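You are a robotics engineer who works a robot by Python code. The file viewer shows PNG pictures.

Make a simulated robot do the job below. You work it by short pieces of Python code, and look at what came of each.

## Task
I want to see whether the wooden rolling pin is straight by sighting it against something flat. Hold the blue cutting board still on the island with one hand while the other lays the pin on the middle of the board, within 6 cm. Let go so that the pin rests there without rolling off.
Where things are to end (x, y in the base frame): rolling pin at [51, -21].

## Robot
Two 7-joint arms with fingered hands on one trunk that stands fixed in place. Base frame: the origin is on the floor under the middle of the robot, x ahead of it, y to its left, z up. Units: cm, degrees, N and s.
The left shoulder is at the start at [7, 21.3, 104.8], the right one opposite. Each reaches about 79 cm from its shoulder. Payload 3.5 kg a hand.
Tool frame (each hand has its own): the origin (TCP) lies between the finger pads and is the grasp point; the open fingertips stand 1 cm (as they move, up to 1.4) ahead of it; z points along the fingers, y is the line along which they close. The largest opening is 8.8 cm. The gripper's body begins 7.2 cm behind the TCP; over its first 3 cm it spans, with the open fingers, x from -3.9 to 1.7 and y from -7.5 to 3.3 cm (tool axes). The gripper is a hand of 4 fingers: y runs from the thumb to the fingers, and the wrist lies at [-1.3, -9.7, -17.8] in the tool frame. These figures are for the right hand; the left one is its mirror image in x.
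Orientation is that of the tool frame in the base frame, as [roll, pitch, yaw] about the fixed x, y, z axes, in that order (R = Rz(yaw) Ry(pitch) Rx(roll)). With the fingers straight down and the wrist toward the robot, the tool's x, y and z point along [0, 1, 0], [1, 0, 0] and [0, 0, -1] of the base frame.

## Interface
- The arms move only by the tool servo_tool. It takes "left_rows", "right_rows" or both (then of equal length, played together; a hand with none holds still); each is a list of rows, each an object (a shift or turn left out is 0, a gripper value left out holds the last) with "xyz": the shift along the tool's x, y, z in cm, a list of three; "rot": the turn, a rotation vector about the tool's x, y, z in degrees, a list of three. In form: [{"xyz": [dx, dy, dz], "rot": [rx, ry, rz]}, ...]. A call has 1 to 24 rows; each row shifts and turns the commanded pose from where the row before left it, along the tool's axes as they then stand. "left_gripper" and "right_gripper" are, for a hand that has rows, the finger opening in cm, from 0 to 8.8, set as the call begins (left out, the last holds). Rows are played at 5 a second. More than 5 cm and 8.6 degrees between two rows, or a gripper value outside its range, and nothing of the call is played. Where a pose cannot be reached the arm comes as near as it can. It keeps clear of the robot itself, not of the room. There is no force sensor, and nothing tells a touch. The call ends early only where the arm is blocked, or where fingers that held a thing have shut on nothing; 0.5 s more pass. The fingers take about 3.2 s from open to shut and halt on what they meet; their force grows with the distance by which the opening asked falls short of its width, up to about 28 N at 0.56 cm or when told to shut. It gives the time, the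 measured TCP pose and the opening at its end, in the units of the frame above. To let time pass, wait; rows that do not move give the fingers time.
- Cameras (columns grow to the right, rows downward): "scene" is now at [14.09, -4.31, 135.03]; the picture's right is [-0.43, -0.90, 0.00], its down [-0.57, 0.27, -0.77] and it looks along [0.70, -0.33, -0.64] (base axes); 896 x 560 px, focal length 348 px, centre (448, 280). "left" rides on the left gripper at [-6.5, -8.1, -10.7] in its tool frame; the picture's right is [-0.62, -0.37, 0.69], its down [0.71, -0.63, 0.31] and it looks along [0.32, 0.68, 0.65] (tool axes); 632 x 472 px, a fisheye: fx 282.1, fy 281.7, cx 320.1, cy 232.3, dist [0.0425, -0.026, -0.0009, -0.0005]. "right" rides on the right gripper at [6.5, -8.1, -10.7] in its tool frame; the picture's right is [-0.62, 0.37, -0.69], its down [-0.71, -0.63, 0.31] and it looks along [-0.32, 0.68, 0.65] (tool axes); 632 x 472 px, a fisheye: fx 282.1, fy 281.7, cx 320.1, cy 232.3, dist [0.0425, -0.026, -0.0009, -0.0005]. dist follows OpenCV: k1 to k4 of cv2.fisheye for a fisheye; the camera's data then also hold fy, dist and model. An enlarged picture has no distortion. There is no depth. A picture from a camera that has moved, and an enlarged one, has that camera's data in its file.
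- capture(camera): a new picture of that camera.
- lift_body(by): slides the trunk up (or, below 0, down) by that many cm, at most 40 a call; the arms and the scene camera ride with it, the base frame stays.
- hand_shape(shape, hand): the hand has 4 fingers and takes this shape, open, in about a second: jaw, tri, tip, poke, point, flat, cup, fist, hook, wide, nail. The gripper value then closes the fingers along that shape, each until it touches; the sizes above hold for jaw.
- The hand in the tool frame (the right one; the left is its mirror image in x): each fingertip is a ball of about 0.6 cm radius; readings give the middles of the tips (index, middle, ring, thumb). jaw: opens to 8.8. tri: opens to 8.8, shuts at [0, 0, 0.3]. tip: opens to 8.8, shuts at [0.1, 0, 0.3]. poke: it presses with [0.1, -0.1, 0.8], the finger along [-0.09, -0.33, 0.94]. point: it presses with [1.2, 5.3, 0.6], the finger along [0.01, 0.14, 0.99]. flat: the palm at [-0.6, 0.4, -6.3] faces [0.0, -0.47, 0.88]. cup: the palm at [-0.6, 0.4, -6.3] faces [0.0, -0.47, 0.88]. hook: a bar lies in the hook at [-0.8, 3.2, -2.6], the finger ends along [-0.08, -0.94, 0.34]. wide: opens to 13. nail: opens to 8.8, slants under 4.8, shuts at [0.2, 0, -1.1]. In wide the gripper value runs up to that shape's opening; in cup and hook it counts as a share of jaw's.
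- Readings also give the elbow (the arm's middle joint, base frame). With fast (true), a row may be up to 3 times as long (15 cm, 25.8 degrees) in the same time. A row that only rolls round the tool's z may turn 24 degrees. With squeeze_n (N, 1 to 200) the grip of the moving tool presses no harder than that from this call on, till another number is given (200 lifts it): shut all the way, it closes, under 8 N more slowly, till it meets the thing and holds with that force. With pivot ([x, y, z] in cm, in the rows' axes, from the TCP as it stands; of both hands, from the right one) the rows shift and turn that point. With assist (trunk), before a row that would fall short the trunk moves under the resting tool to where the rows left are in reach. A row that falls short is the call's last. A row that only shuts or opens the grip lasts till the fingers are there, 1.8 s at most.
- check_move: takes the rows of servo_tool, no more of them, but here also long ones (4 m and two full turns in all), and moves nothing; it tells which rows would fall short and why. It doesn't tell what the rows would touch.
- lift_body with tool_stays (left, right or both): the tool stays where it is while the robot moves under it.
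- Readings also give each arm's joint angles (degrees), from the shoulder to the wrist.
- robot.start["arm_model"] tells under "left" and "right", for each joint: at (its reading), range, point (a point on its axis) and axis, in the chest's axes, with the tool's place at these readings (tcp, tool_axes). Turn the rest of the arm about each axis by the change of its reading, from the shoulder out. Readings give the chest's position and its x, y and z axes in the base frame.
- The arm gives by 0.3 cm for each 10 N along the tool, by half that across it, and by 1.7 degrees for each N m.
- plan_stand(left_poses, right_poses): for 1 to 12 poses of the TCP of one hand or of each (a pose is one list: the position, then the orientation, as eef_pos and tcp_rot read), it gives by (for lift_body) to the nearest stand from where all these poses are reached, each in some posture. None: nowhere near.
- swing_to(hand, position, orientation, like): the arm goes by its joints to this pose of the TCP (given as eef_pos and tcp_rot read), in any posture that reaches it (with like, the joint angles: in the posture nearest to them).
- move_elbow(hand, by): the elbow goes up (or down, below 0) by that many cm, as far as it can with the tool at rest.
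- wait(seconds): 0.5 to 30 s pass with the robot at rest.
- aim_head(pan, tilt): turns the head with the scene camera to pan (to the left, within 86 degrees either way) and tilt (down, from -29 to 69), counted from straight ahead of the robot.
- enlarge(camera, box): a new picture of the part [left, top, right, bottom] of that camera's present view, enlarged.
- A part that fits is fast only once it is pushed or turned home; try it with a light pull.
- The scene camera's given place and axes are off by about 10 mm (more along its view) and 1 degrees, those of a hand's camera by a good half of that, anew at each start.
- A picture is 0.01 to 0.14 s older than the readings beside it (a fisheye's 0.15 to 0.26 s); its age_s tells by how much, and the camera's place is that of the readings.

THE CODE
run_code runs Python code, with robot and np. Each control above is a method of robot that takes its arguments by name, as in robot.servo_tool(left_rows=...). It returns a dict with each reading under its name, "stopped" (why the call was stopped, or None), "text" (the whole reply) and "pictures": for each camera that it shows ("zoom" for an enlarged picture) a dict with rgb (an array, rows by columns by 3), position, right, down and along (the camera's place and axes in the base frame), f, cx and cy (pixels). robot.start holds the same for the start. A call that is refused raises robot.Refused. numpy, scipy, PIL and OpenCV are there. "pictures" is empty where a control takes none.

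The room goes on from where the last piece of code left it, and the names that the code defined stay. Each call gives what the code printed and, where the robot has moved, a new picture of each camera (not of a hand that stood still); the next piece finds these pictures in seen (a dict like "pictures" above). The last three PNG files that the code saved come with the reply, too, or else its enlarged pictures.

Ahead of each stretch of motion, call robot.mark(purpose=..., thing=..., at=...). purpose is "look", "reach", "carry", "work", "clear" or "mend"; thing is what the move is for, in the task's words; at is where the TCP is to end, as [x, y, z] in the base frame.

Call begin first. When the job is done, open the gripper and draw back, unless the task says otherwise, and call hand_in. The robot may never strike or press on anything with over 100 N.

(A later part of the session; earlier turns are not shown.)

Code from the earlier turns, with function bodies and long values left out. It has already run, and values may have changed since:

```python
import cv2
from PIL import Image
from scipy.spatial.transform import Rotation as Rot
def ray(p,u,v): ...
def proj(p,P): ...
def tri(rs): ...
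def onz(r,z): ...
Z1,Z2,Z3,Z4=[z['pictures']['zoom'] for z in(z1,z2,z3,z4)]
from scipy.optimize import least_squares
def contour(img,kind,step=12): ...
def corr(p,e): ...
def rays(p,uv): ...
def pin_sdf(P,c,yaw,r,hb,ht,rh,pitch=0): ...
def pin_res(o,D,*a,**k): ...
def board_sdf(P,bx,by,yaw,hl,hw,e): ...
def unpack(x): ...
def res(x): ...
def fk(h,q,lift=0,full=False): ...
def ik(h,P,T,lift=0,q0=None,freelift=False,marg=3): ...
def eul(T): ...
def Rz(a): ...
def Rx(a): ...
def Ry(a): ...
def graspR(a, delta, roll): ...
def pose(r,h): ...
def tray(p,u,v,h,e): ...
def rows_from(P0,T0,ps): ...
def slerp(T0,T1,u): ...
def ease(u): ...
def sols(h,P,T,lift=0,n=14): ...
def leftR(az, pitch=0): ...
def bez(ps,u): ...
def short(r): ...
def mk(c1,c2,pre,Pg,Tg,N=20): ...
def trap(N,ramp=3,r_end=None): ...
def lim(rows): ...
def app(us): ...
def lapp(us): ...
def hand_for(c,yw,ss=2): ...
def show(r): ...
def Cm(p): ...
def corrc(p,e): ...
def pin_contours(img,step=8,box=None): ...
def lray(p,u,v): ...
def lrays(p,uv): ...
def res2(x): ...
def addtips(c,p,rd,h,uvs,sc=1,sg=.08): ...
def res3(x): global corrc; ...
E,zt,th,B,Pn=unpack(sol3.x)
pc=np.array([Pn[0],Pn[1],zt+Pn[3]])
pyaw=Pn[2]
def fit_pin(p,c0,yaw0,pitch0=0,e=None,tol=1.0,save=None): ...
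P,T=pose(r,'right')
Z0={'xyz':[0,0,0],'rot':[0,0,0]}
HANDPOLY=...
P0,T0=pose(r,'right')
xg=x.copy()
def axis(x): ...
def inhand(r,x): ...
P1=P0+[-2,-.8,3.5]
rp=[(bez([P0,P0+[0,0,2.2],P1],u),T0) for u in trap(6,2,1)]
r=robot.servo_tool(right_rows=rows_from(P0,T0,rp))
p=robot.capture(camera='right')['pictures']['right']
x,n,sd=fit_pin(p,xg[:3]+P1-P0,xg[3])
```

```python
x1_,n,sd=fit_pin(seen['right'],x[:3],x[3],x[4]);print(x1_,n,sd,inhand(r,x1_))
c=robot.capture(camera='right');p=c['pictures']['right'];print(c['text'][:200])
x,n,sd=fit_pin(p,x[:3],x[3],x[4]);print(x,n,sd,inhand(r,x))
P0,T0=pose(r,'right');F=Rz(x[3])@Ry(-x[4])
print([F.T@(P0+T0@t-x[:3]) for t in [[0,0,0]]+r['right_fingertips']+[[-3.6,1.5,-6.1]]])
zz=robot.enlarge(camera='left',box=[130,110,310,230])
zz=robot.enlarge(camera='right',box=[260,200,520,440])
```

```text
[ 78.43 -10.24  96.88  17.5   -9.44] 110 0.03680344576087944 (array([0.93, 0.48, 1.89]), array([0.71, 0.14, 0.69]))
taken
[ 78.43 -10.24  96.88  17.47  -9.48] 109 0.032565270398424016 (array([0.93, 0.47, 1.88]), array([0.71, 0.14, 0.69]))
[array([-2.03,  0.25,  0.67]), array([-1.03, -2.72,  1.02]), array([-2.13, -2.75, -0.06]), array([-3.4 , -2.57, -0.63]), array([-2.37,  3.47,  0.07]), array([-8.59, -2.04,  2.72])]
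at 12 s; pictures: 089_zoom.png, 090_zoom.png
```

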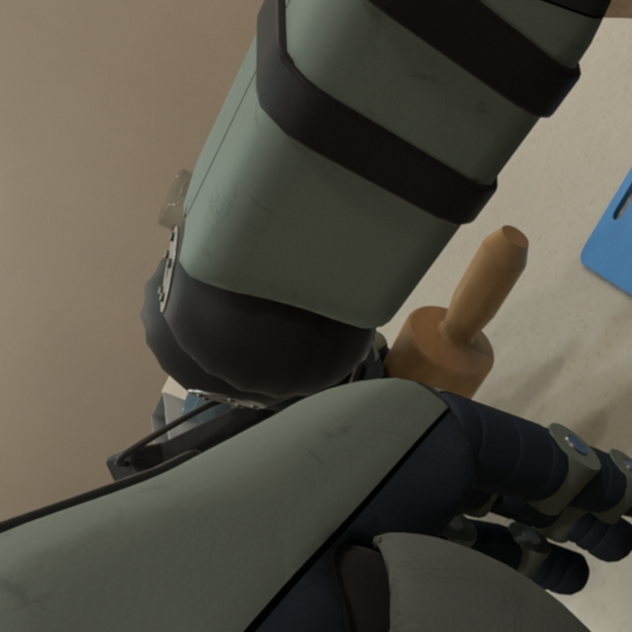

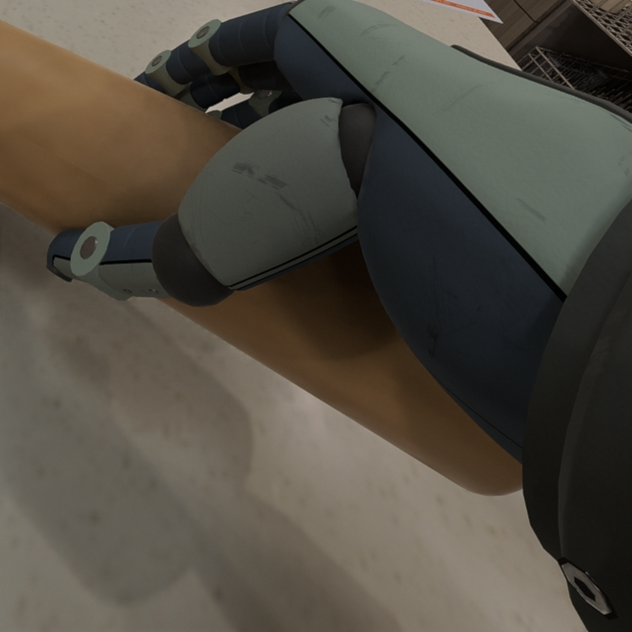

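```python
robot.mark(purpose='reach',thing='blue cutting board',at=[36.0,-10.3,90.5])
r=robot.hand_shape(shape='flat',hand='left');show(r)
p=robot.capture(camera='right')['pictures']['right']
x,n,sd=fit_pin(p,x[:3],x[3],x[4]);print(x,n,sd,inhand(r,x))
```

```text
stopped None t 13.3 chest [0.41, 0.14, 104.73]
left [38.92, 10.17, 106.03] [179.9, -0.2, 34.9] 0.02 [[-0.87, 7.76, -1.58], [0.94, 8.62, -1.34], [2.7, 7.96, -1.67], [-4.1, 4.3, -3.74]] [157.0, 46.2, 62.9, 121.7, 46.1, -32.9, -50.5] [16.72, 40.88, 124.28]
right [76.56, -10.53, 97.93] [175.4, -34.2, 29.1] 4.19 [[0.45, 3.1, 0.34], [-1.07, 2.87, 0.35], [-2.33, 2.46, -0.11], [-0.11, -3.28, 0.31]] [112.6, -20.3, 1.4, 31.1, 38.7, -35.2, 60.0] [33.58, -10.89, 112.84]
[ 78.45 -10.18  96.92  17.41  -9.79] 110 0.03418781733546333 (array([0.94, 0.47, 1.91]), array([0.7 , 0.14, 0.7 ]))
at 13 s; pictures: scene, left
```

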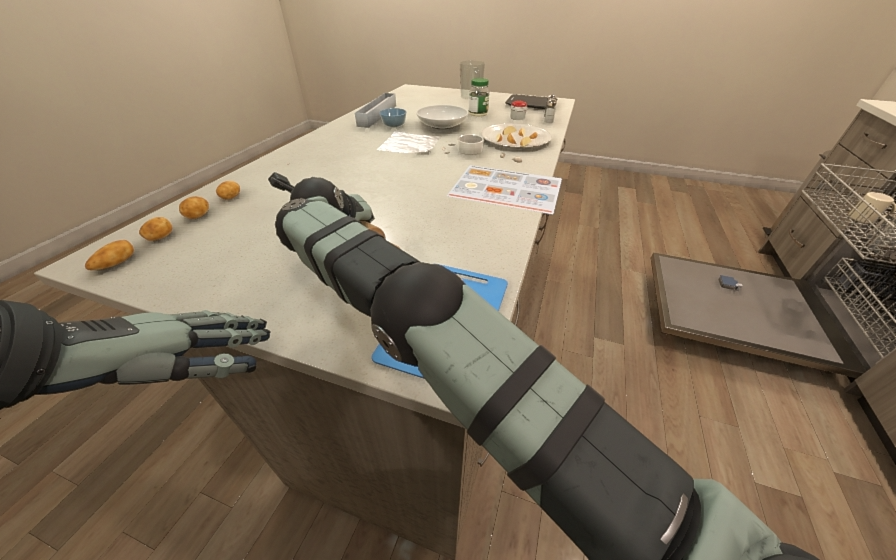

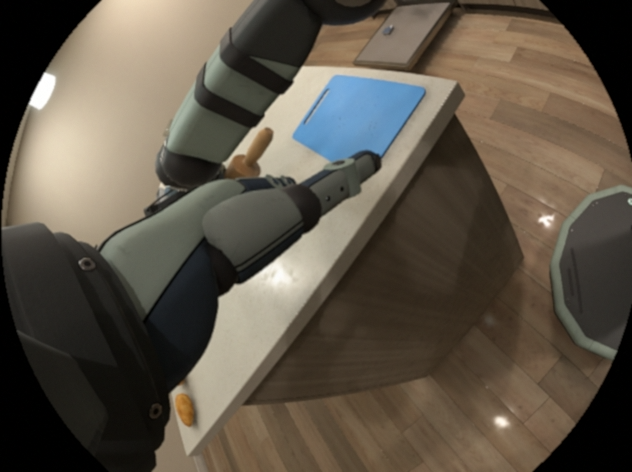

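```python
def Fr(yaw,pitch): return Rz(yaw)@Ry(-pitch)
def hand_from(r,x,c,yaw,pitch):
    P,T=pose(r,'right');D=Fr(yaw,pitch)@Fr(x[3],x[4]).T
    return np.array(c)+D@(P-x[:3]),D@T
zb=zt+th;bc=np.array([50.95,-21.25,zb+Pn[3]])
PR,TR=pose(r,'right');PL,TL=pose(r,'left')
N=20;hov=bc+[0,0,3]
rp=[hand_from(r,x,bez([x[:3],[72,-13,99.5],[55,-22,99.5],hov],u),x[3]+(98-x[3])*u,x[4]*(1-ease(u*2))) for u in trap(N,4,4)]
TLh=leftR(-55,-12);tipL=np.array(r['left_fingertips'][1])
PLh=np.array([41.6,-17.4,zb+.6])-TLh@tipL
lh=PLh+[0,0,1.5]
lp=[(bez([PL,[37,-2,98],lh+[0,0,3],lh],u),slerp(TL,TLh,u)) for u in [0]*5+list(trap(N-5,3,2))]
RR_=rows_from(PR,TR,rp);LR_=rows_from(PL,TL,lp)
c=short(robot.check_move(right_rows=RR_,left_rows=LR_));print(lim(RR_),lim(LR_),c,PLh,rp[-1][0])
if c.startswith('every'):
    robot.mark(purpose='carry',thing='wooden rolling pin',at=[float(v) for v in rp[-1][0]])
    r=robot.servo_tool(right_rows=RR_,left_rows=LR_);show(r)
```

```text
(np.float64(2.27), np.float64(5.35)) (np.float64(3.16), np.float64(0.95)) every row is in reach [ 36.15 -11.26  89.17] [ 51.   -23.32  98.1 ]
stopped None t 18.6 chest [0.43, -0.19, 104.69]
left [36.14, -11.26, 90.7] [168.1, 0.4, 35.1] 0.02 [[-1.02, 7.62, -1.6], [0.88, 8.87, -1.55], [2.75, 8.16, -2.05], [-3.41, 4.83, -3.92]] [133.0, 8.6, 66.4, 128.7, 30.3, 21.3, -24.9] [29.44, 23.12, 124.33]
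right [50.71, -23.61, 98.12] [173.1, -43.7, 111.4] 4.2 [[0.4, 3.07, 0.3], [-1.07, 2.87, 0.35], [-2.33, 2.46, -0.11], [-0.08, -3.24, 0.36]] [155.0, 43.5, -4.9, 101.5, -27.6, -33.7, -14.6] [18.77, -41.77, 123.04]
at 19 s; pictures: scene, right, left
```

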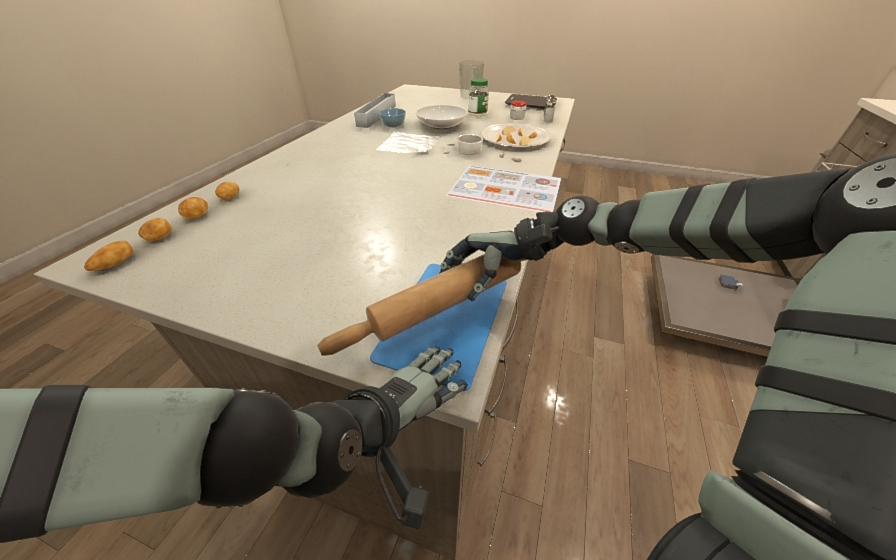

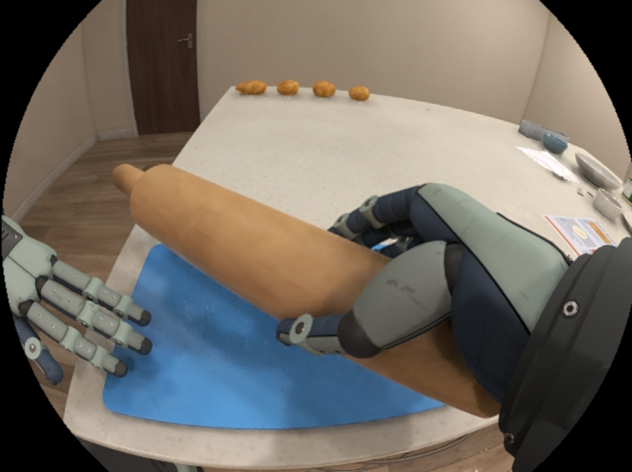

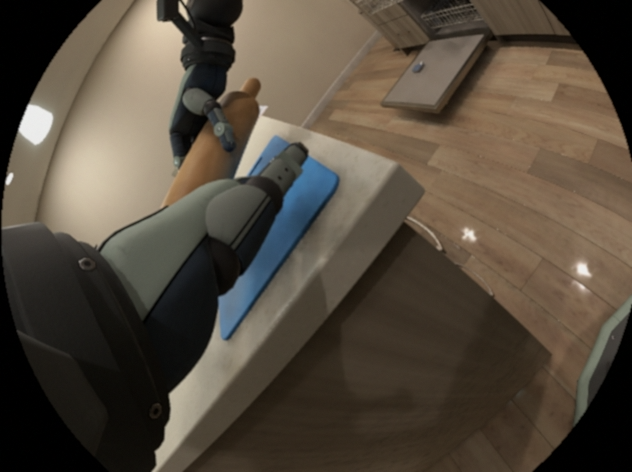

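```python
def tipsW(r,h):
    P,T=pose(r,h);return np.array([P+T@t for t in r[h+'_fingertips']])
print(tipsW(r,'left'))
x,n,sd=fit_pin(seen['right'],hov,98,0,tol=.6);print(x,n,sd,inhand(r,x))
def fit_board(p,e,fixz=False,step=4):
    q=corrc(p,e);f_=p['rgb'].astype(float)
    m=cv2.morphologyEx((((f_[...,2]-f_[...,0])>35)&(f_[...,2]>85)).astype(np.uint8),cv2.MORPH_OPEN,np.ones((3,3),np.uint8))
    cs,_=cv2.findContours(m,cv2.RETR_EXTERNAL,cv2.CHAIN_APPROX_NONE)
    uv=np.vstack([c[::step,0,:] for c in cs if cv2.contourArea(c)>300])+.5
    D=rays(q,uv);o=q['position']
    def f(y,D): 
        z0=zb if fixz else y[3]
        return np.minimum(*[board_sdf(o+D*((z-o[2])/D[:,2])[:,None],*y[:3],*B[3:]) for z in(z0-th,z0)])
    y=np.r_[B[:3],zb]
    for t in(.7,.25):
        k=abs(f(y,D))<t;so=least_squares(f,y,args=(D[k],),loss='soft_l1',f_scale=.08);y=so.x
    return y,int(k.sum()),float(np.std(so.fun))
print(fit_board(seen['right'],E['r']))
zz=robot.enlarge(camera='right',box=[0,240,190,420])
```

```text
[[ 39.42 -17.66  93.84]
 [ 41.69 -17.58  94.04]
 [ 42.76 -15.85  94.37]
 [ 35.63 -16.41  95.56]]
[ 50.99 -21.54  97.39  97.13  -2.15] 85 0.05039390038654485 (array([0.82, 0.79, 1.9 ]), array([0.67, 0.16, 0.72]))
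(array([ 51.03, -21.2 , -45.49,  91.65]), 113, 0.03957754381801341)
at 19 s; pictures: 097_zoom.png
```

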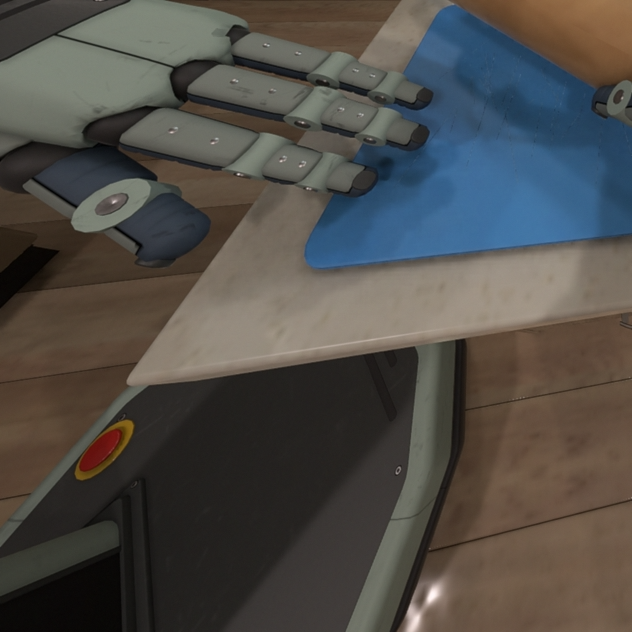

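```python
PL,TL=pose(r,'left');tipL=np.array(r['left_fingertips'][1]);f=Rz(-55)[:,0]
TL1=Rot.from_rotvec(f*np.radians(-6)).as_matrix()@TL
t0=PL+TL@tipL;t1=t0+.6*f;t1[2]=91.9
lp=[]
for u in trap(6,1,3):
    T=slerp(TL,TL1,min(1,u/.75));lp.append((bez([t0,[t1[0],t1[1],93.3],t1],u)-T@tipL,T))
robot.mark(purpose='work',thing='blue cutting board',at=[float(v) for v in lp[-1][0]])
r=robot.servo_tool(left_rows=rows_from(PL,TL,lp));show(r);print(lp[-1][0],eul(lp[-1][1]));print(tipsW(r,'left'))
p=robot.capture(camera='right')['pictures']['right']
x,n,sd=fit_pin(p,x[:3],x[3],x[4],tol=.5,save='f.png');print(x,n,sd,inhand(r,x))
print(fit_board(p,E['r']))
Image.fromarray(robot.enlarge(camera='right',box=[0,240,190,420])['pictures']['zoom']['rgb']).save('z.png')
```

```text
stopped None t 20.2 chest [0.33, -0.15, 104.81]
left [36.27, -11.93, 88.82] [167.8, 6.3, 35.1] 0.02 [[-0.98, 7.87, -1.78], [0.85, 9.01, -1.68], [2.72, 8.37, -2.09], [-3.41, 4.83, -3.92]] [126.1, 10.5, 64.8, 127.0, 25.9, 22.6, -29.0] [31.48, 24.25, 121.21]
right [50.72, -23.64, 98.1] [173.1, -43.7, 111.4] 4.2 [[0.4, 3.07, 0.3], [-1.07, 2.87, 0.35], [-2.33, 2.46, -0.11], [-0.08, -3.24, 0.36]] [154.9, 43.5, -4.9, 101.5, -27.7, -33.6, -14.8] [18.77, -41.77, 123.04]
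[ 36.2  -11.95  88.67] [168.1105183923623, 6.399990821192395, 35.1006246629438]
[[ 39.99 -18.26  92.31]
 [ 42.14 -18.14  92.25]
 [ 43.27 -16.47  92.31]
 [ 36.17 -16.76  94.02]]
[ 51.   -21.59  97.37  97.18  -2.15] 85 0.0536953986257969 (array([0.8 , 0.78, 1.89]), array([0.67, 0.16, 0.72]))
(array([ 51.13, -21.31, -45.47,  91.64]), 110, 0.0344195120303625)
at 20 s; pictures: scene, left, f.png, z.png
```

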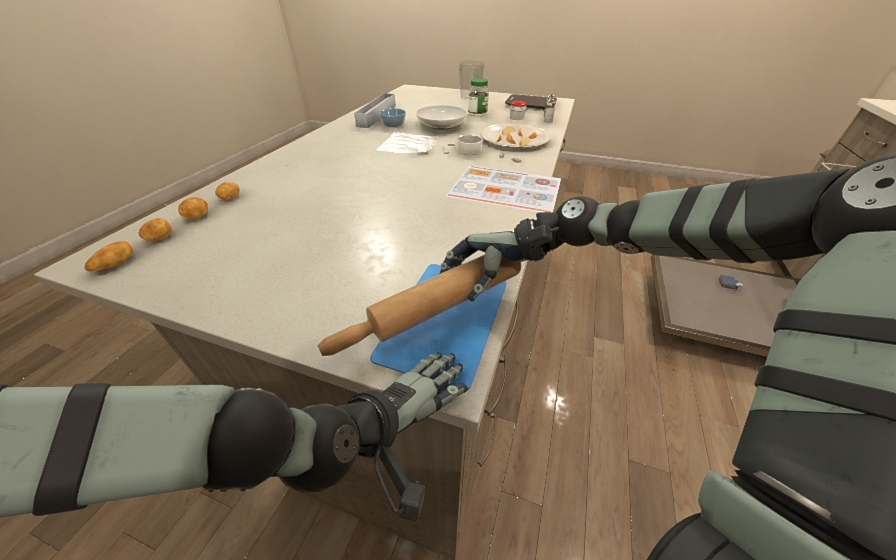

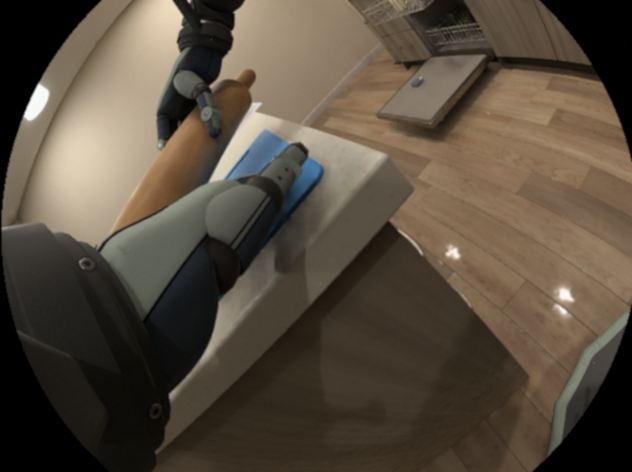

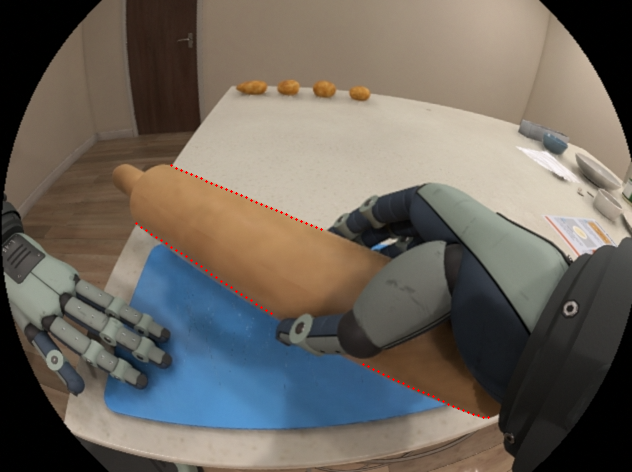

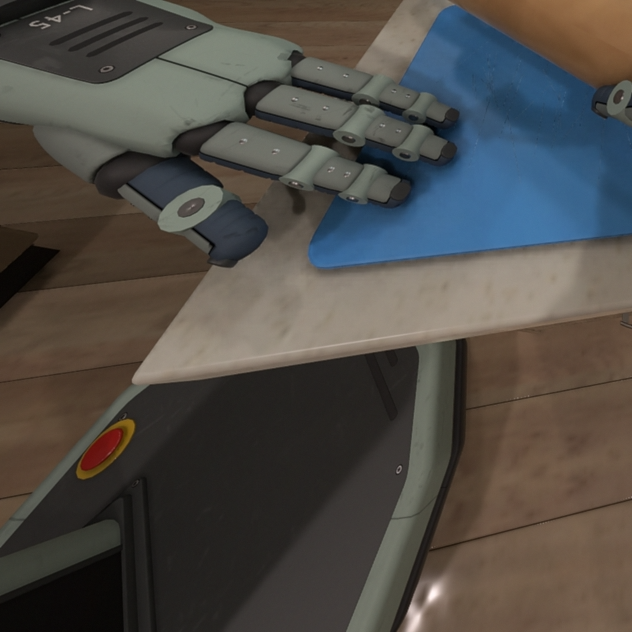

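```python
Za=robot.enlarge(camera='scene',box=[310,240,530,380])['pictures']['zoom']
Zb=robot.enlarge(camera='right',box=[105,140,340,330])['pictures']['zoom']
Zc=robot.enlarge(camera='left',box=[150,60,280,190])['pictures']['zoom']
from scipy.ndimage import map_coordinates,gaussian_filter
def edge_pts(p,e,x,ts,w=12):
    q=corrc(p,e);a=axis(x);f_=gaussian_filter(p['rgb'].astype(float),(1,1,0))
    g=(f_[...,0]-f_[...,2]);out=[]
    for t in ts:
        c=x[:3]+t*a;v=q['position']-c;v-=a*(v@a);d=np.linalg.norm(v);v/=d;n_=np.cross(a,v);R_=Pn[3]
        for sg in(1,-1):
            nn=v*R_/d+sg*n_*np.sqrt(1-(R_/d)**2);u=proj(q,c+R_*nn);du=proj(q,c+(R_+.1)*nn)-u;du/=np.linalg.norm(du)
            if not(15<u[0]<g.shape[1]-15 and 15<u[1]<g.shape[0]-15): continue
            k=np.arange(-w,w+.01,.5);pts_=u+k[:,None]*du
            val=map_coordinates(g,[pts_[:,1]-.5,pts_[:,0]-.5],order=1);gr=np.gradient(val);i=gr.argmin()
            if val[:6].mean()>40 and gr[i]<-2: out.append(pts_[i])
    return np.array(out)
def fit_multi(obs,x0,tipobs=()):
    Ds=[];ims=[]
    for p,e,ts in obs:
        uv=edge_pts(p,e,x0,ts);q=corrc(p,e);Ds.append((q['position'],rays(q,uv)))
        im=p['rgb'].copy()
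        for u,v in uv: cv2.circle(im,(int(u),int(v)),2,(255,0,0),-1)
        ims.append((im,q))
    def f(y):
        return np.r_[np.concatenate([pin_res(o,D,y[:3],y[3],*Pn[3:],pitch=y[4]) for o,D in Ds]),.05*((y[:3]-x0[:3])@axis(x0))]
    so=least_squares(f,x0,loss='cauchy',f_scale=.08)
    for im,q in ims:
        for t in(-Pn[5],Pn[5]):
            u=proj(q,so.x[:3]+t*axis(so.x));cv2.circle(im,(int(u[0]),int(u[1])),4,(0,255,0),-1)
    Image.fromarray(np.hstack([np.pad(im,((0,632-im.shape[0]),(0,0),(0,0))) for im,q in ims])).save('m.png')
    return so.x,np.median(abs(so.fun))
xm,sd=fit_multi([(Za,E['s'],np.arange(-12,12.1,1)),(Zb,E['r'],np.arange(1,12.1,1)),(Zc,E['l'],np.arange(-12,8,1))],np.r_[51,-21.5,97.4,97.5,-1.3]);print(xm,sd)
```

```text
[ 50.71 -21.56  97.6   97.84  -1.88] 0.038433736748723135
at 20 s; pictures: none, as the robot has not moved
```

View /workdir/runs/start0/m.png

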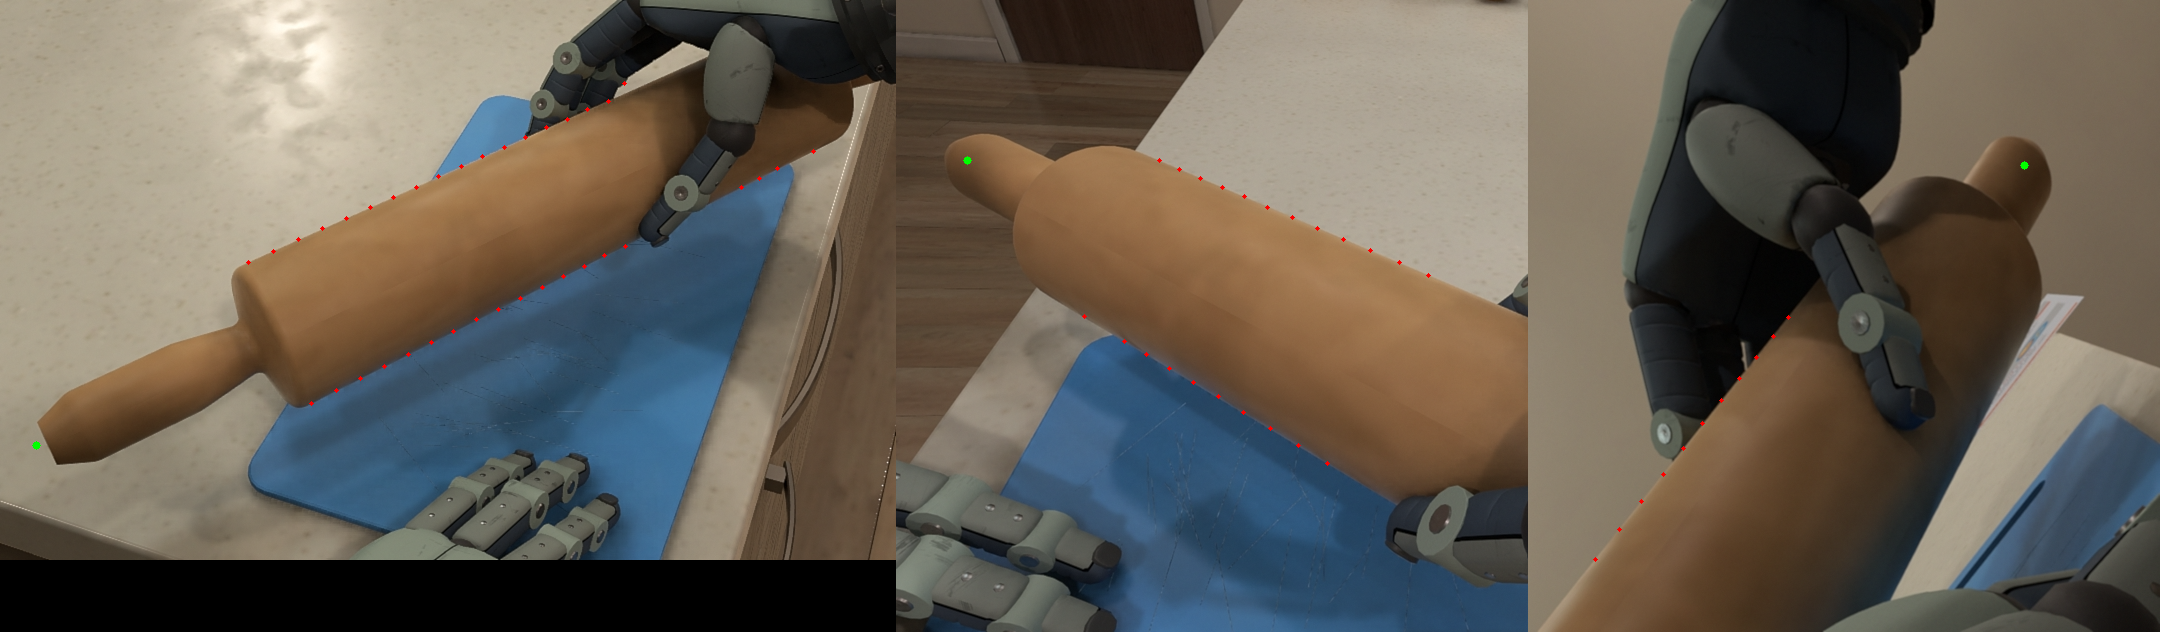

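```python
x=np.r_[50.9,-21.75,97.47,97.6,-1.9]
PR,TR=pose(r,'right');PL,TL=pose(r,'left')
tgt=np.array([51.08,-21.3,94.33])
us=[.1,.27,.46,.63,.77,.87,.93,.97,1]
rp=[hand_from(r,x,np.r_[x[:2]+(tgt[:2]-x[:2])*ease(u/.7),x[2]+(tgt[2]-x[2])*u],x[3]+2*ease(u/.7),x[4]+1.4*ease(u/.7)) for u in us]
lp=[(PL+[0,0,-.3*min(1,(i+1)/3)],TL) for i in range(len(us))]
robot.mark(purpose='carry',thing='wooden rolling pin',at=[float(v) for v in rp[-1][0]])
r=robot.servo_tool(right_rows=rows_from(PR,TR,rp),left_rows=rows_from(PL,TL,lp));show(r);print(rp[-1][0],eul(rp[-1][1]));print(tipsW(r,'left'),tipsW(r,'right'))
def measure(x0):
    Za=robot.enlarge(camera='scene',box=[310,250,530,390])['pictures']['zoom']
    Zb=robot.enlarge(camera='right',box=[105,140,340,330])['pictures']['zoom']
    Zc=robot.enlarge(camera='left',box=[150,60,280,190])['pictures']['zoom']
    return fit_multi([(Za,E['s'],np.arange(-12,12.1,1)),(Zb,E['r'],np.arange(1,12.1,1)),(Zc,E['l'],np.arange(-12,8,1))],x0)
print(measure(np.r_[51,-21.3,94.45,99.7,-.3]))
p=robot.capture(camera='right')['pictures']['right']
print(fit_pin(p,tgt,99.5,0,tol=.5),fit_board(p,E['r']))
```

```text
stopped None t 22.5 chest [0.3, -0.16, 104.8]
left [36.22, -11.92, 88.62] [167.1, 6.2, 35.0] 0.02 [[-0.98, 7.87, -1.78], [0.85, 9.01, -1.68], [2.75, 8.14, -1.93], [-3.41, 4.83, -3.92]] [125.8, 10.4, 64.6, 127.1, 25.4, 23.6, -29.4] [31.89, 24.13, 120.97]
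right [51.09, -23.17, 94.84] [172.2, -44.9, 113.7] 4.08 [[0.46, 3.06, 0.44], [-1.07, 2.87, 0.35], [-2.34, 2.38, 0.07], [-0.08, -3.24, 0.36]] [148.1, 44.8, -2.9, 100.1, -30.1, -32.5, -17.7] [20.48, -41.79, 121.26]
[ 50.97 -23.21  94.91] [172.62728552895936, -45.05862835322539, 113.73064322465974]
[[ 39.9  -18.22  92.2 ]
 [ 42.06 -18.1   92.16]
 [ 43.09 -16.27  92.  ]
 [ 36.07 -16.7   93.86]] [[ 53.78 -21.62  95.15]
 [ 54.05 -22.73  94.11]
 [ 54.   -23.9   93.37]
 [ 47.99 -23.98  94.22]]
(array([ 50.94, -21.34,  94.55,  99.75,  -0.99]), np.float64(0.031179071277422865))
(array([ 51.39, -20.8 ,  94.23,  97.51,  -1.97]), 86, 0.08410277361442965) (array([ 52.26, -23.12, -45.32,  94.28]), 105, 0.05537497094511406)
at 22 s; pictures: scene, right
```

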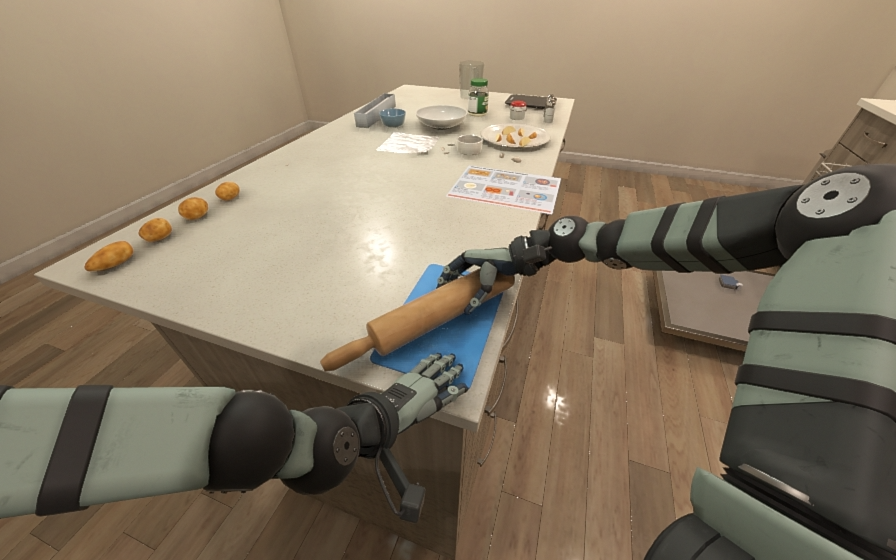

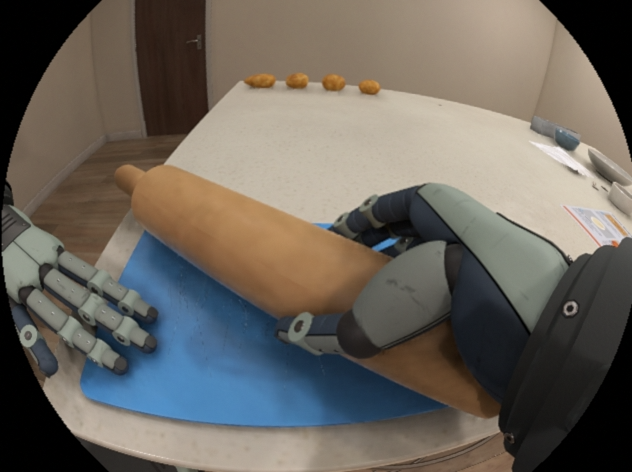

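```python
a_=robot.enlarge(camera='left',box=[170,65,300,195])['pictures']['zoom']
b_=robot.enlarge(camera='right',box=[105,190,300,340])['pictures']['zoom']
c_=robot.enlarge(camera='scene',box=[350,255,530,385])['pictures']['zoom']
print(fit_board(p,E['r'],fixz=True), fit_board(c_,E['s'],fixz=True,step=8), fit_board(Z2,E['s'],fixz=True,step=8))
```

```text
(array([ 51.1 , -21.19, -45.38,  91.67]), 102, 0.03842602798102752) (array([ 50.97, -21.43, -45.12,  91.67]), 91, 0.04376781315242225) (array([ 50.97, -21.43, -45.22,  91.67]), 165, 0.029886805292138215)
at 22 s; pictures: 111_zoom.png, 112_zoom.png, 113_zoom.png
```

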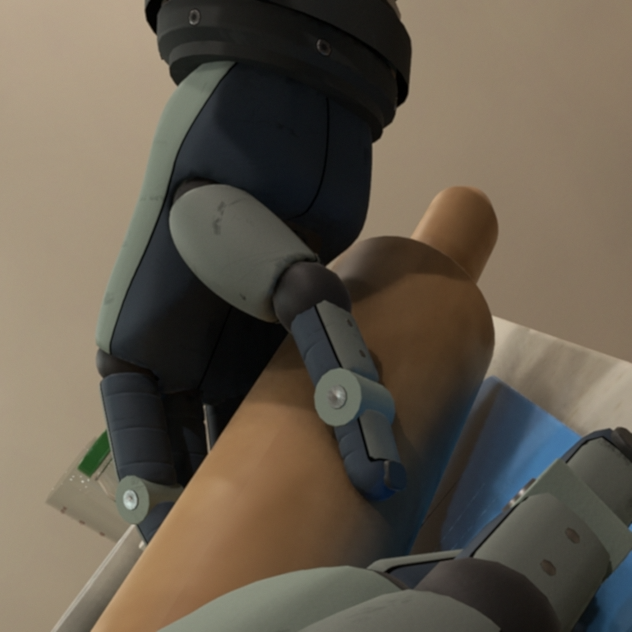

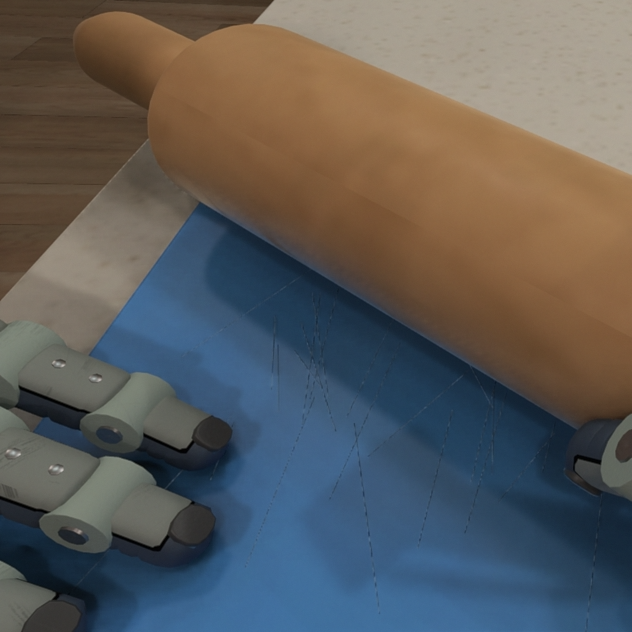

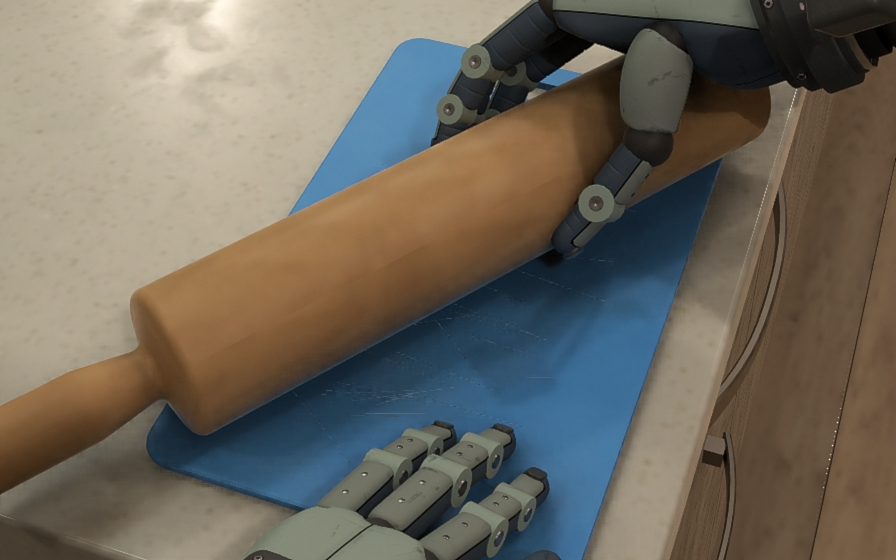

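```python
Zb2=robot.enlarge(camera='right',box=[105,140,340,330])['pictures']['zoom']
def col_edges(im,u):
    g=gaussian_filter(im.astype(float),(1,2,0));g=(g[...,0]-g[...,2])/(g.sum(-1)+1);c=g[:,u];m=np.where(c>.18)[0];return m
for u in(90,270,330,400,470):
    out=[]
    for im in(Zb['rgb'],Zb2['rgb']):
        g=gaussian_filter(im.astype(float),(1,2,0));c=(g[...,0]-g[...,2])[:,u];gr=np.gradient(c)
        out.append((100+int(gr[100:300].argmax()),150+int(gr[150:540 if u>100 else 230].argmin())))
    print(u,out)
Image.fromarray(np.hstack([Zb['rgb'],Zb2['rgb']])).save('cmp.png')
```

```text
90 [(133, 201), (135, 178)]
270 [(163, 366), (162, 359)]
330 [(189, 402), (188, 397)]
400 [(219, 444), (217, 438)]
470 [(249, 486), (247, 484)]
at 22 s; pictures: cmp.png
```

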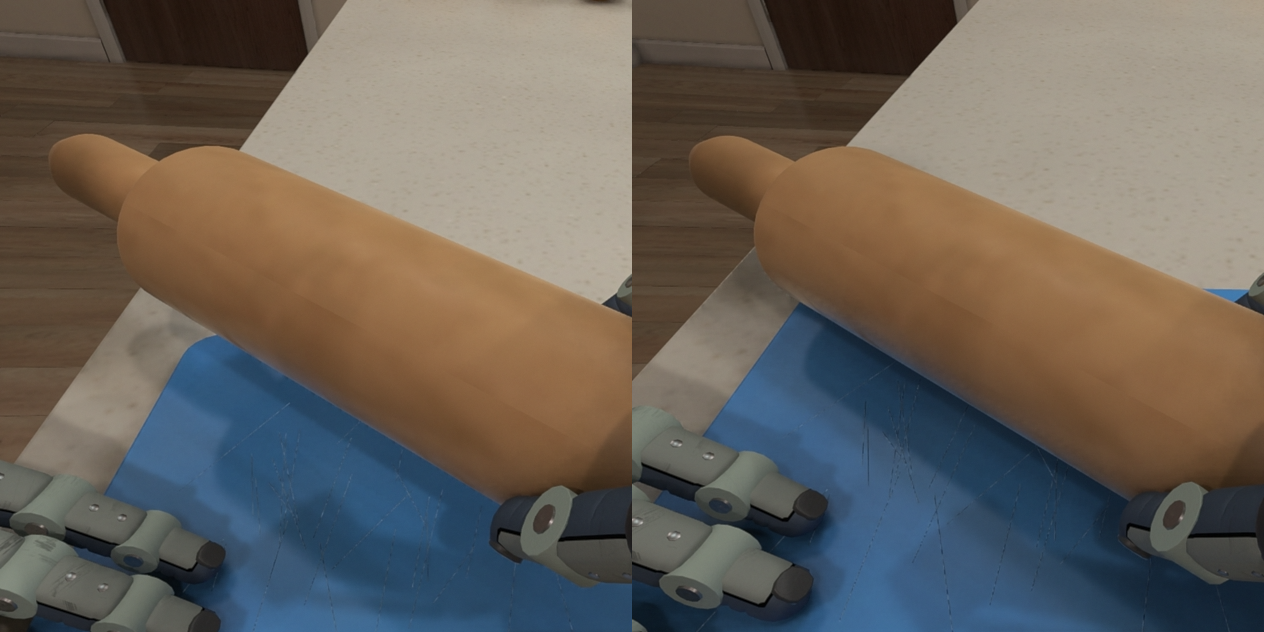

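```python
PR,TR=pose(r,'right')
rp=[(PR+[0,0,-.25*u],TR) for u in(.4,.75,1)]
r=robot.servo_tool(right_rows=rows_from(PR,TR,rp));show(r);print(tipsW(r,'left'),tipsW(r,'right'))
print(measure(np.r_[51,-21.3,94.35,99.7,-.3]))
Zb3=robot.enlarge(camera='right',box=[105,140,340,330])['pictures']['zoom']
Image.fromarray(np.hstack([Zb2['rgb'],Zb3['rgb']])).save('cmp.png')
```

```text
stopped None t 23.6 chest [0.31, -0.17, 104.8]
left [36.25, -11.92, 88.61] [167.1, 6.2, 35.0] 0.02 [[-1.0, 8.02, -1.89], [0.85, 9.01, -1.68], [2.72, 8.16, -2.1], [-3.41, 4.83, -3.92]] [125.7, 10.4, 64.6, 127.1, 25.4, 23.5, -29.4] [31.89, 24.13, 120.97]
right [51.12, -23.08, 94.72] [172.2, -44.9, 113.7] 4.09 [[0.46, 3.06, 0.44], [-0.88, 2.9, 0.37], [-2.34, 2.38, 0.07], [-0.08, -3.24, 0.36]] [147.6, 44.9, -2.8, 100.1, -30.2, -32.3, -17.9] [20.74, -42.27, 121.02]
[[ 40.   -18.32  92.33]
 [ 42.09 -18.1   92.15]
 [ 43.1  -16.26  92.16]
 [ 36.1  -16.7   93.85]] [[ 53.81 -21.53  95.03]
 [ 54.06 -22.49  94.12]
 [ 54.03 -23.81  93.25]
 [ 48.02 -23.89  94.1 ]]
(array([ 50.95, -21.28,  94.34, 100.45,   0.34]), np.float64(0.03088071790837904))
at 24 s; pictures: scene, cmp.png
```

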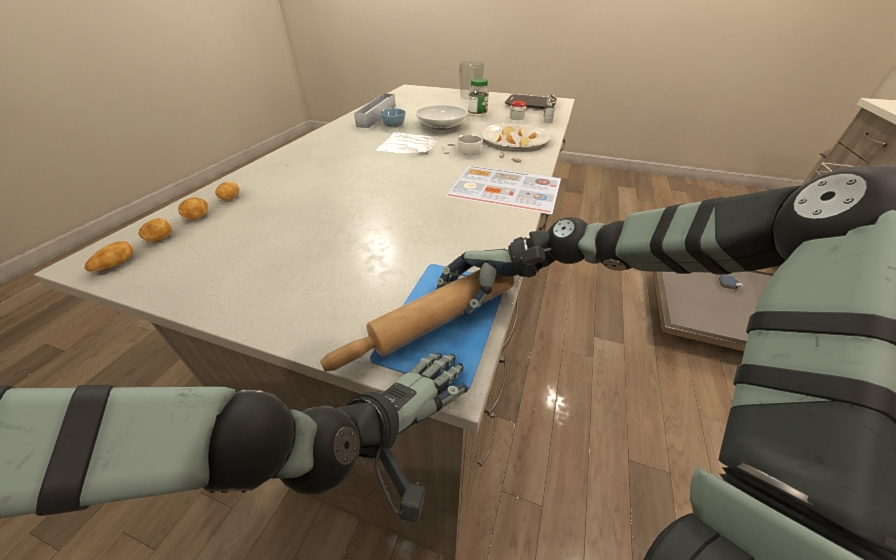

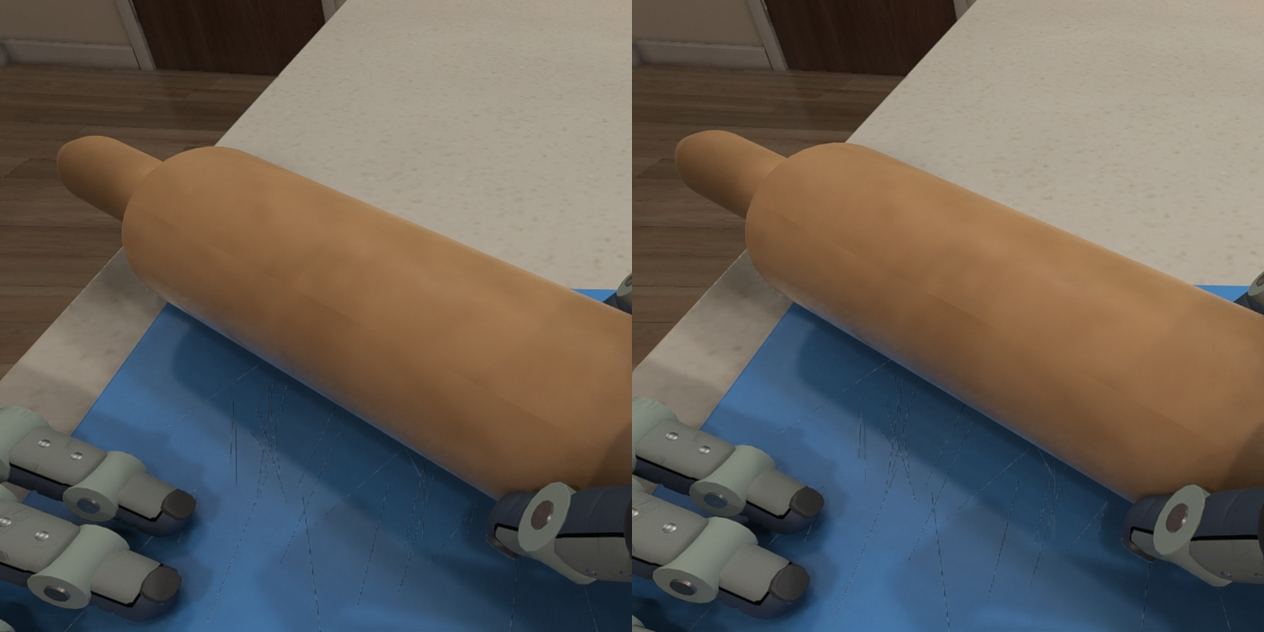

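```python
robot.mark(purpose='clear',thing='wooden rolling pin',at=[51.1,-23.1,94.7])
r=robot.servo_tool(right_rows=[Z0],squeeze_n=3);print(r['time'],r['right_gripper_width'],r['right_fingertips'],r['stopped'])
r=robot.servo_tool(right_rows=[Z0],right_gripper=6.1);show(r)
xm,sd=measure(np.r_[51,-21.3,94.35,100.3,0]);print(xm,sd)
F=Fr(xm[3],0);print([(F.T@(t-xm[:3])) for t in tipsW(r,'right')])
Image.fromarray(robot.enlarge(camera='scene',box=[350,255,530,385])['pictures']['zoom']['rgb']).save('s1.png')
Image.fromarray(robot.enlarge(camera='left',box=[170,65,300,195])['pictures']['zoom']['rgb']).save('l1.png')
Image.fromarray(robot.capture(camera='right')['pictures']['right']['rgb']).save('r1.png')
```

```text
24.4 4.93 [[0.51, 3.09, 0.36], [-1.01, 2.93, 0.28], [-2.32, 2.54, 0.14], [0.03, -3.42, 0.18]] None
stopped None t 26.1 chest [0.21, -0.19, 104.91]
left [36.23, -11.92, 88.64] [167.0, 6.2, 35.0] 0.02 [[-1.0, 8.02, -1.89], [0.95, 8.91, -1.67], [2.7, 8.24, -2.01], [-3.41, 4.83, -3.92]] [125.7, 10.4, 64.5, 127.0, 25.4, 23.6, -29.5] [31.89, 24.13, 120.97]
right [51.16, -23.24, 94.62] [172.1, -44.8, 113.9] 6.14 [[0.46, 3.7, 0.32], [-1.04, 3.69, 0.28], [-2.35, 3.71, 0.0], [0.03, -3.72, 0.31]] [147.5, 45.0, -2.8, 100.1, -30.3, -32.3, -18.0] [20.74, -42.27, 121.02]
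[ 50.99 -21.3   94.33  99.82   0.09] 0.0300116045758414
[array([-0.85, -3.39,  0.75]), array([-1.92, -3.64, -0.28]), array([-3.01, -3.9 , -1.01]), array([-2.25,  3.84, -0.27])]
at 26 s; pictures: scene, right, s1.png, l1.png, r1.png
```

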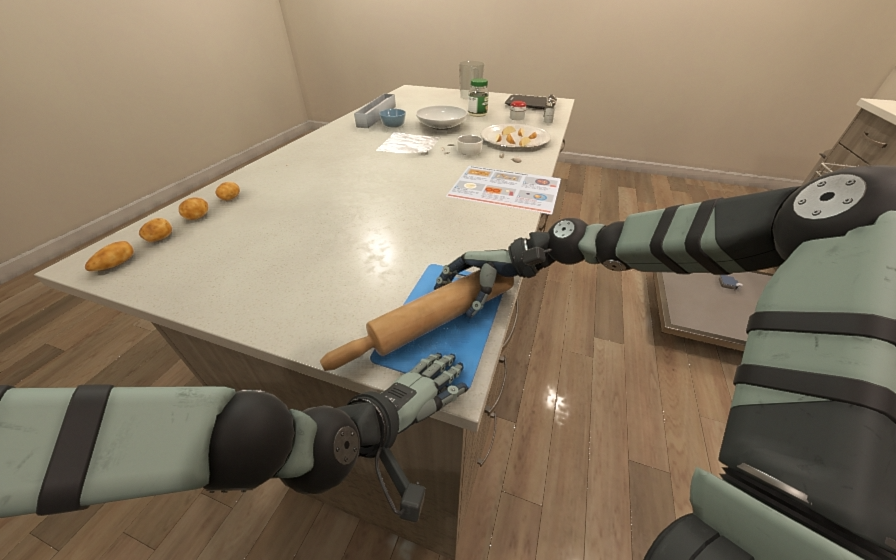

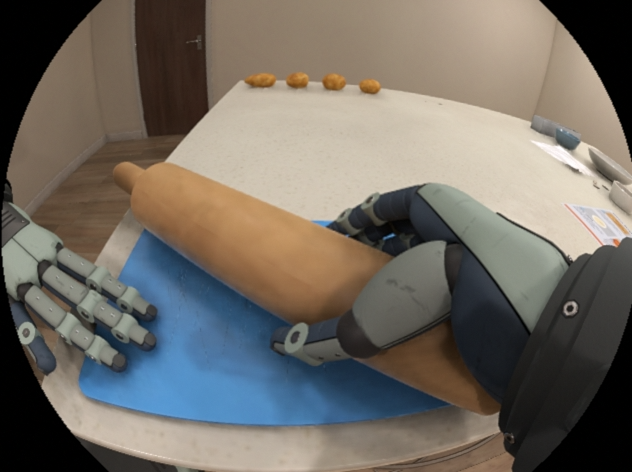

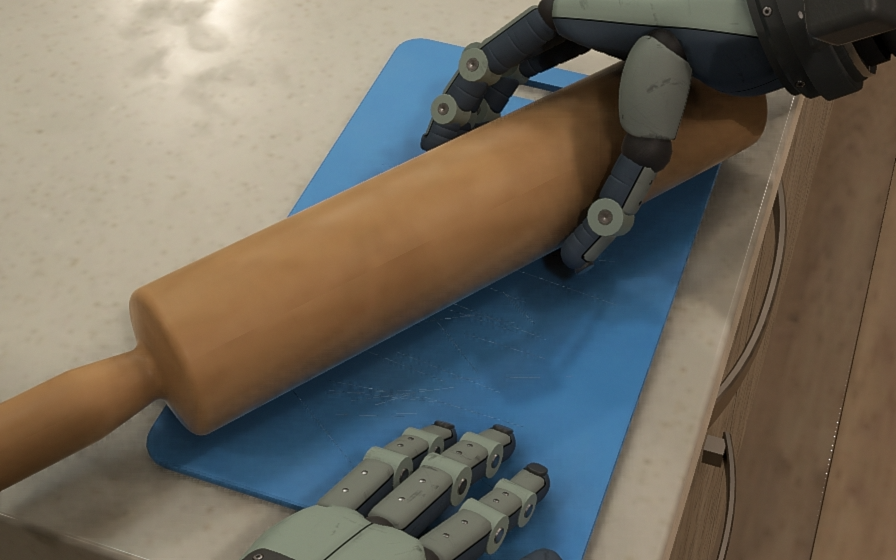

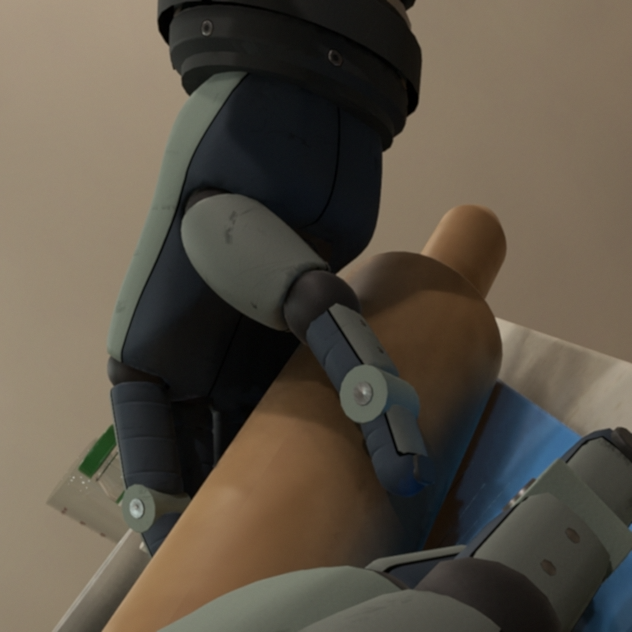

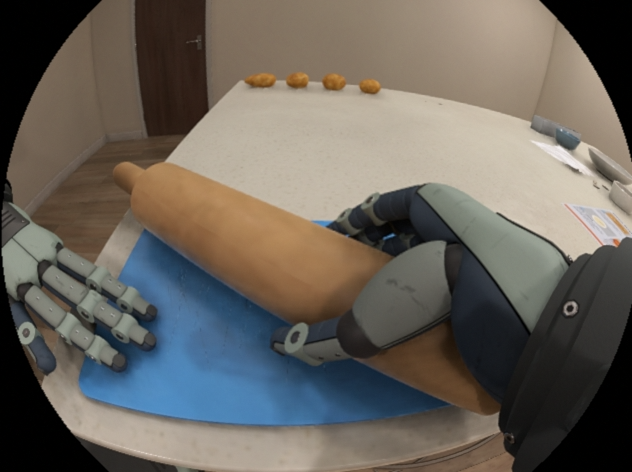

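```python
PR,TR=pose(r,'right')
rp=[(PR+[0,0,z],TR) for z in(.1,.3,.55,.8,1.0)]
robot.mark(purpose='clear',thing='wooden rolling pin',at=[47,-31,110])
r=robot.servo_tool(right_rows=rows_from(PR,TR,rp),right_gripper=8.8);show(r)
xm,sd=measure(xm);print(xm,sd)
F=Fr(xm[3],0);print([(F.T@(t-xm[:3])) for t in tipsW(r,'right')])
Image.fromarray(robot.enlarge(camera='scene',box=[350,255,530,385])['pictures']['zoom']['rgb']).save('s2.png')
```

```text
stopped None t 28.5 chest [0.21, -0.2, 104.91]
left [36.23, -11.92, 88.63] [167.1, 6.2, 35.0] 0.02 [[-1.0, 8.02, -1.89], [0.95, 8.91, -1.67], [2.74, 8.13, -2.08], [-3.41, 4.83, -3.92]] [125.7, 10.4, 64.5, 127.0, 25.4, 23.4, -29.5] [31.89, 24.13, 120.97]
right [51.09, -23.16, 95.57] [172.2, -44.8, 113.8] 8.33 [[0.52, 5.04, 0.2], [-0.92, 5.03, 0.29], [-2.35, 5.12, 0.02], [0.02, -4.96, 0.03]] [148.9, 44.7, -2.8, 99.9, -29.9, -33.1, -16.9] [20.28, -42.13, 121.05]
[ 51.01 -21.31  94.3   99.77  -0.1 ] 0.01820635147120564
[array([-0.59, -4.63,  1.98]), array([-1.52, -4.87,  0.9 ]), array([-2.69, -5.21,  0.09]), array([-2.53,  5.12,  0.78])]
at 29 s; pictures: scene, right, s2.png
```

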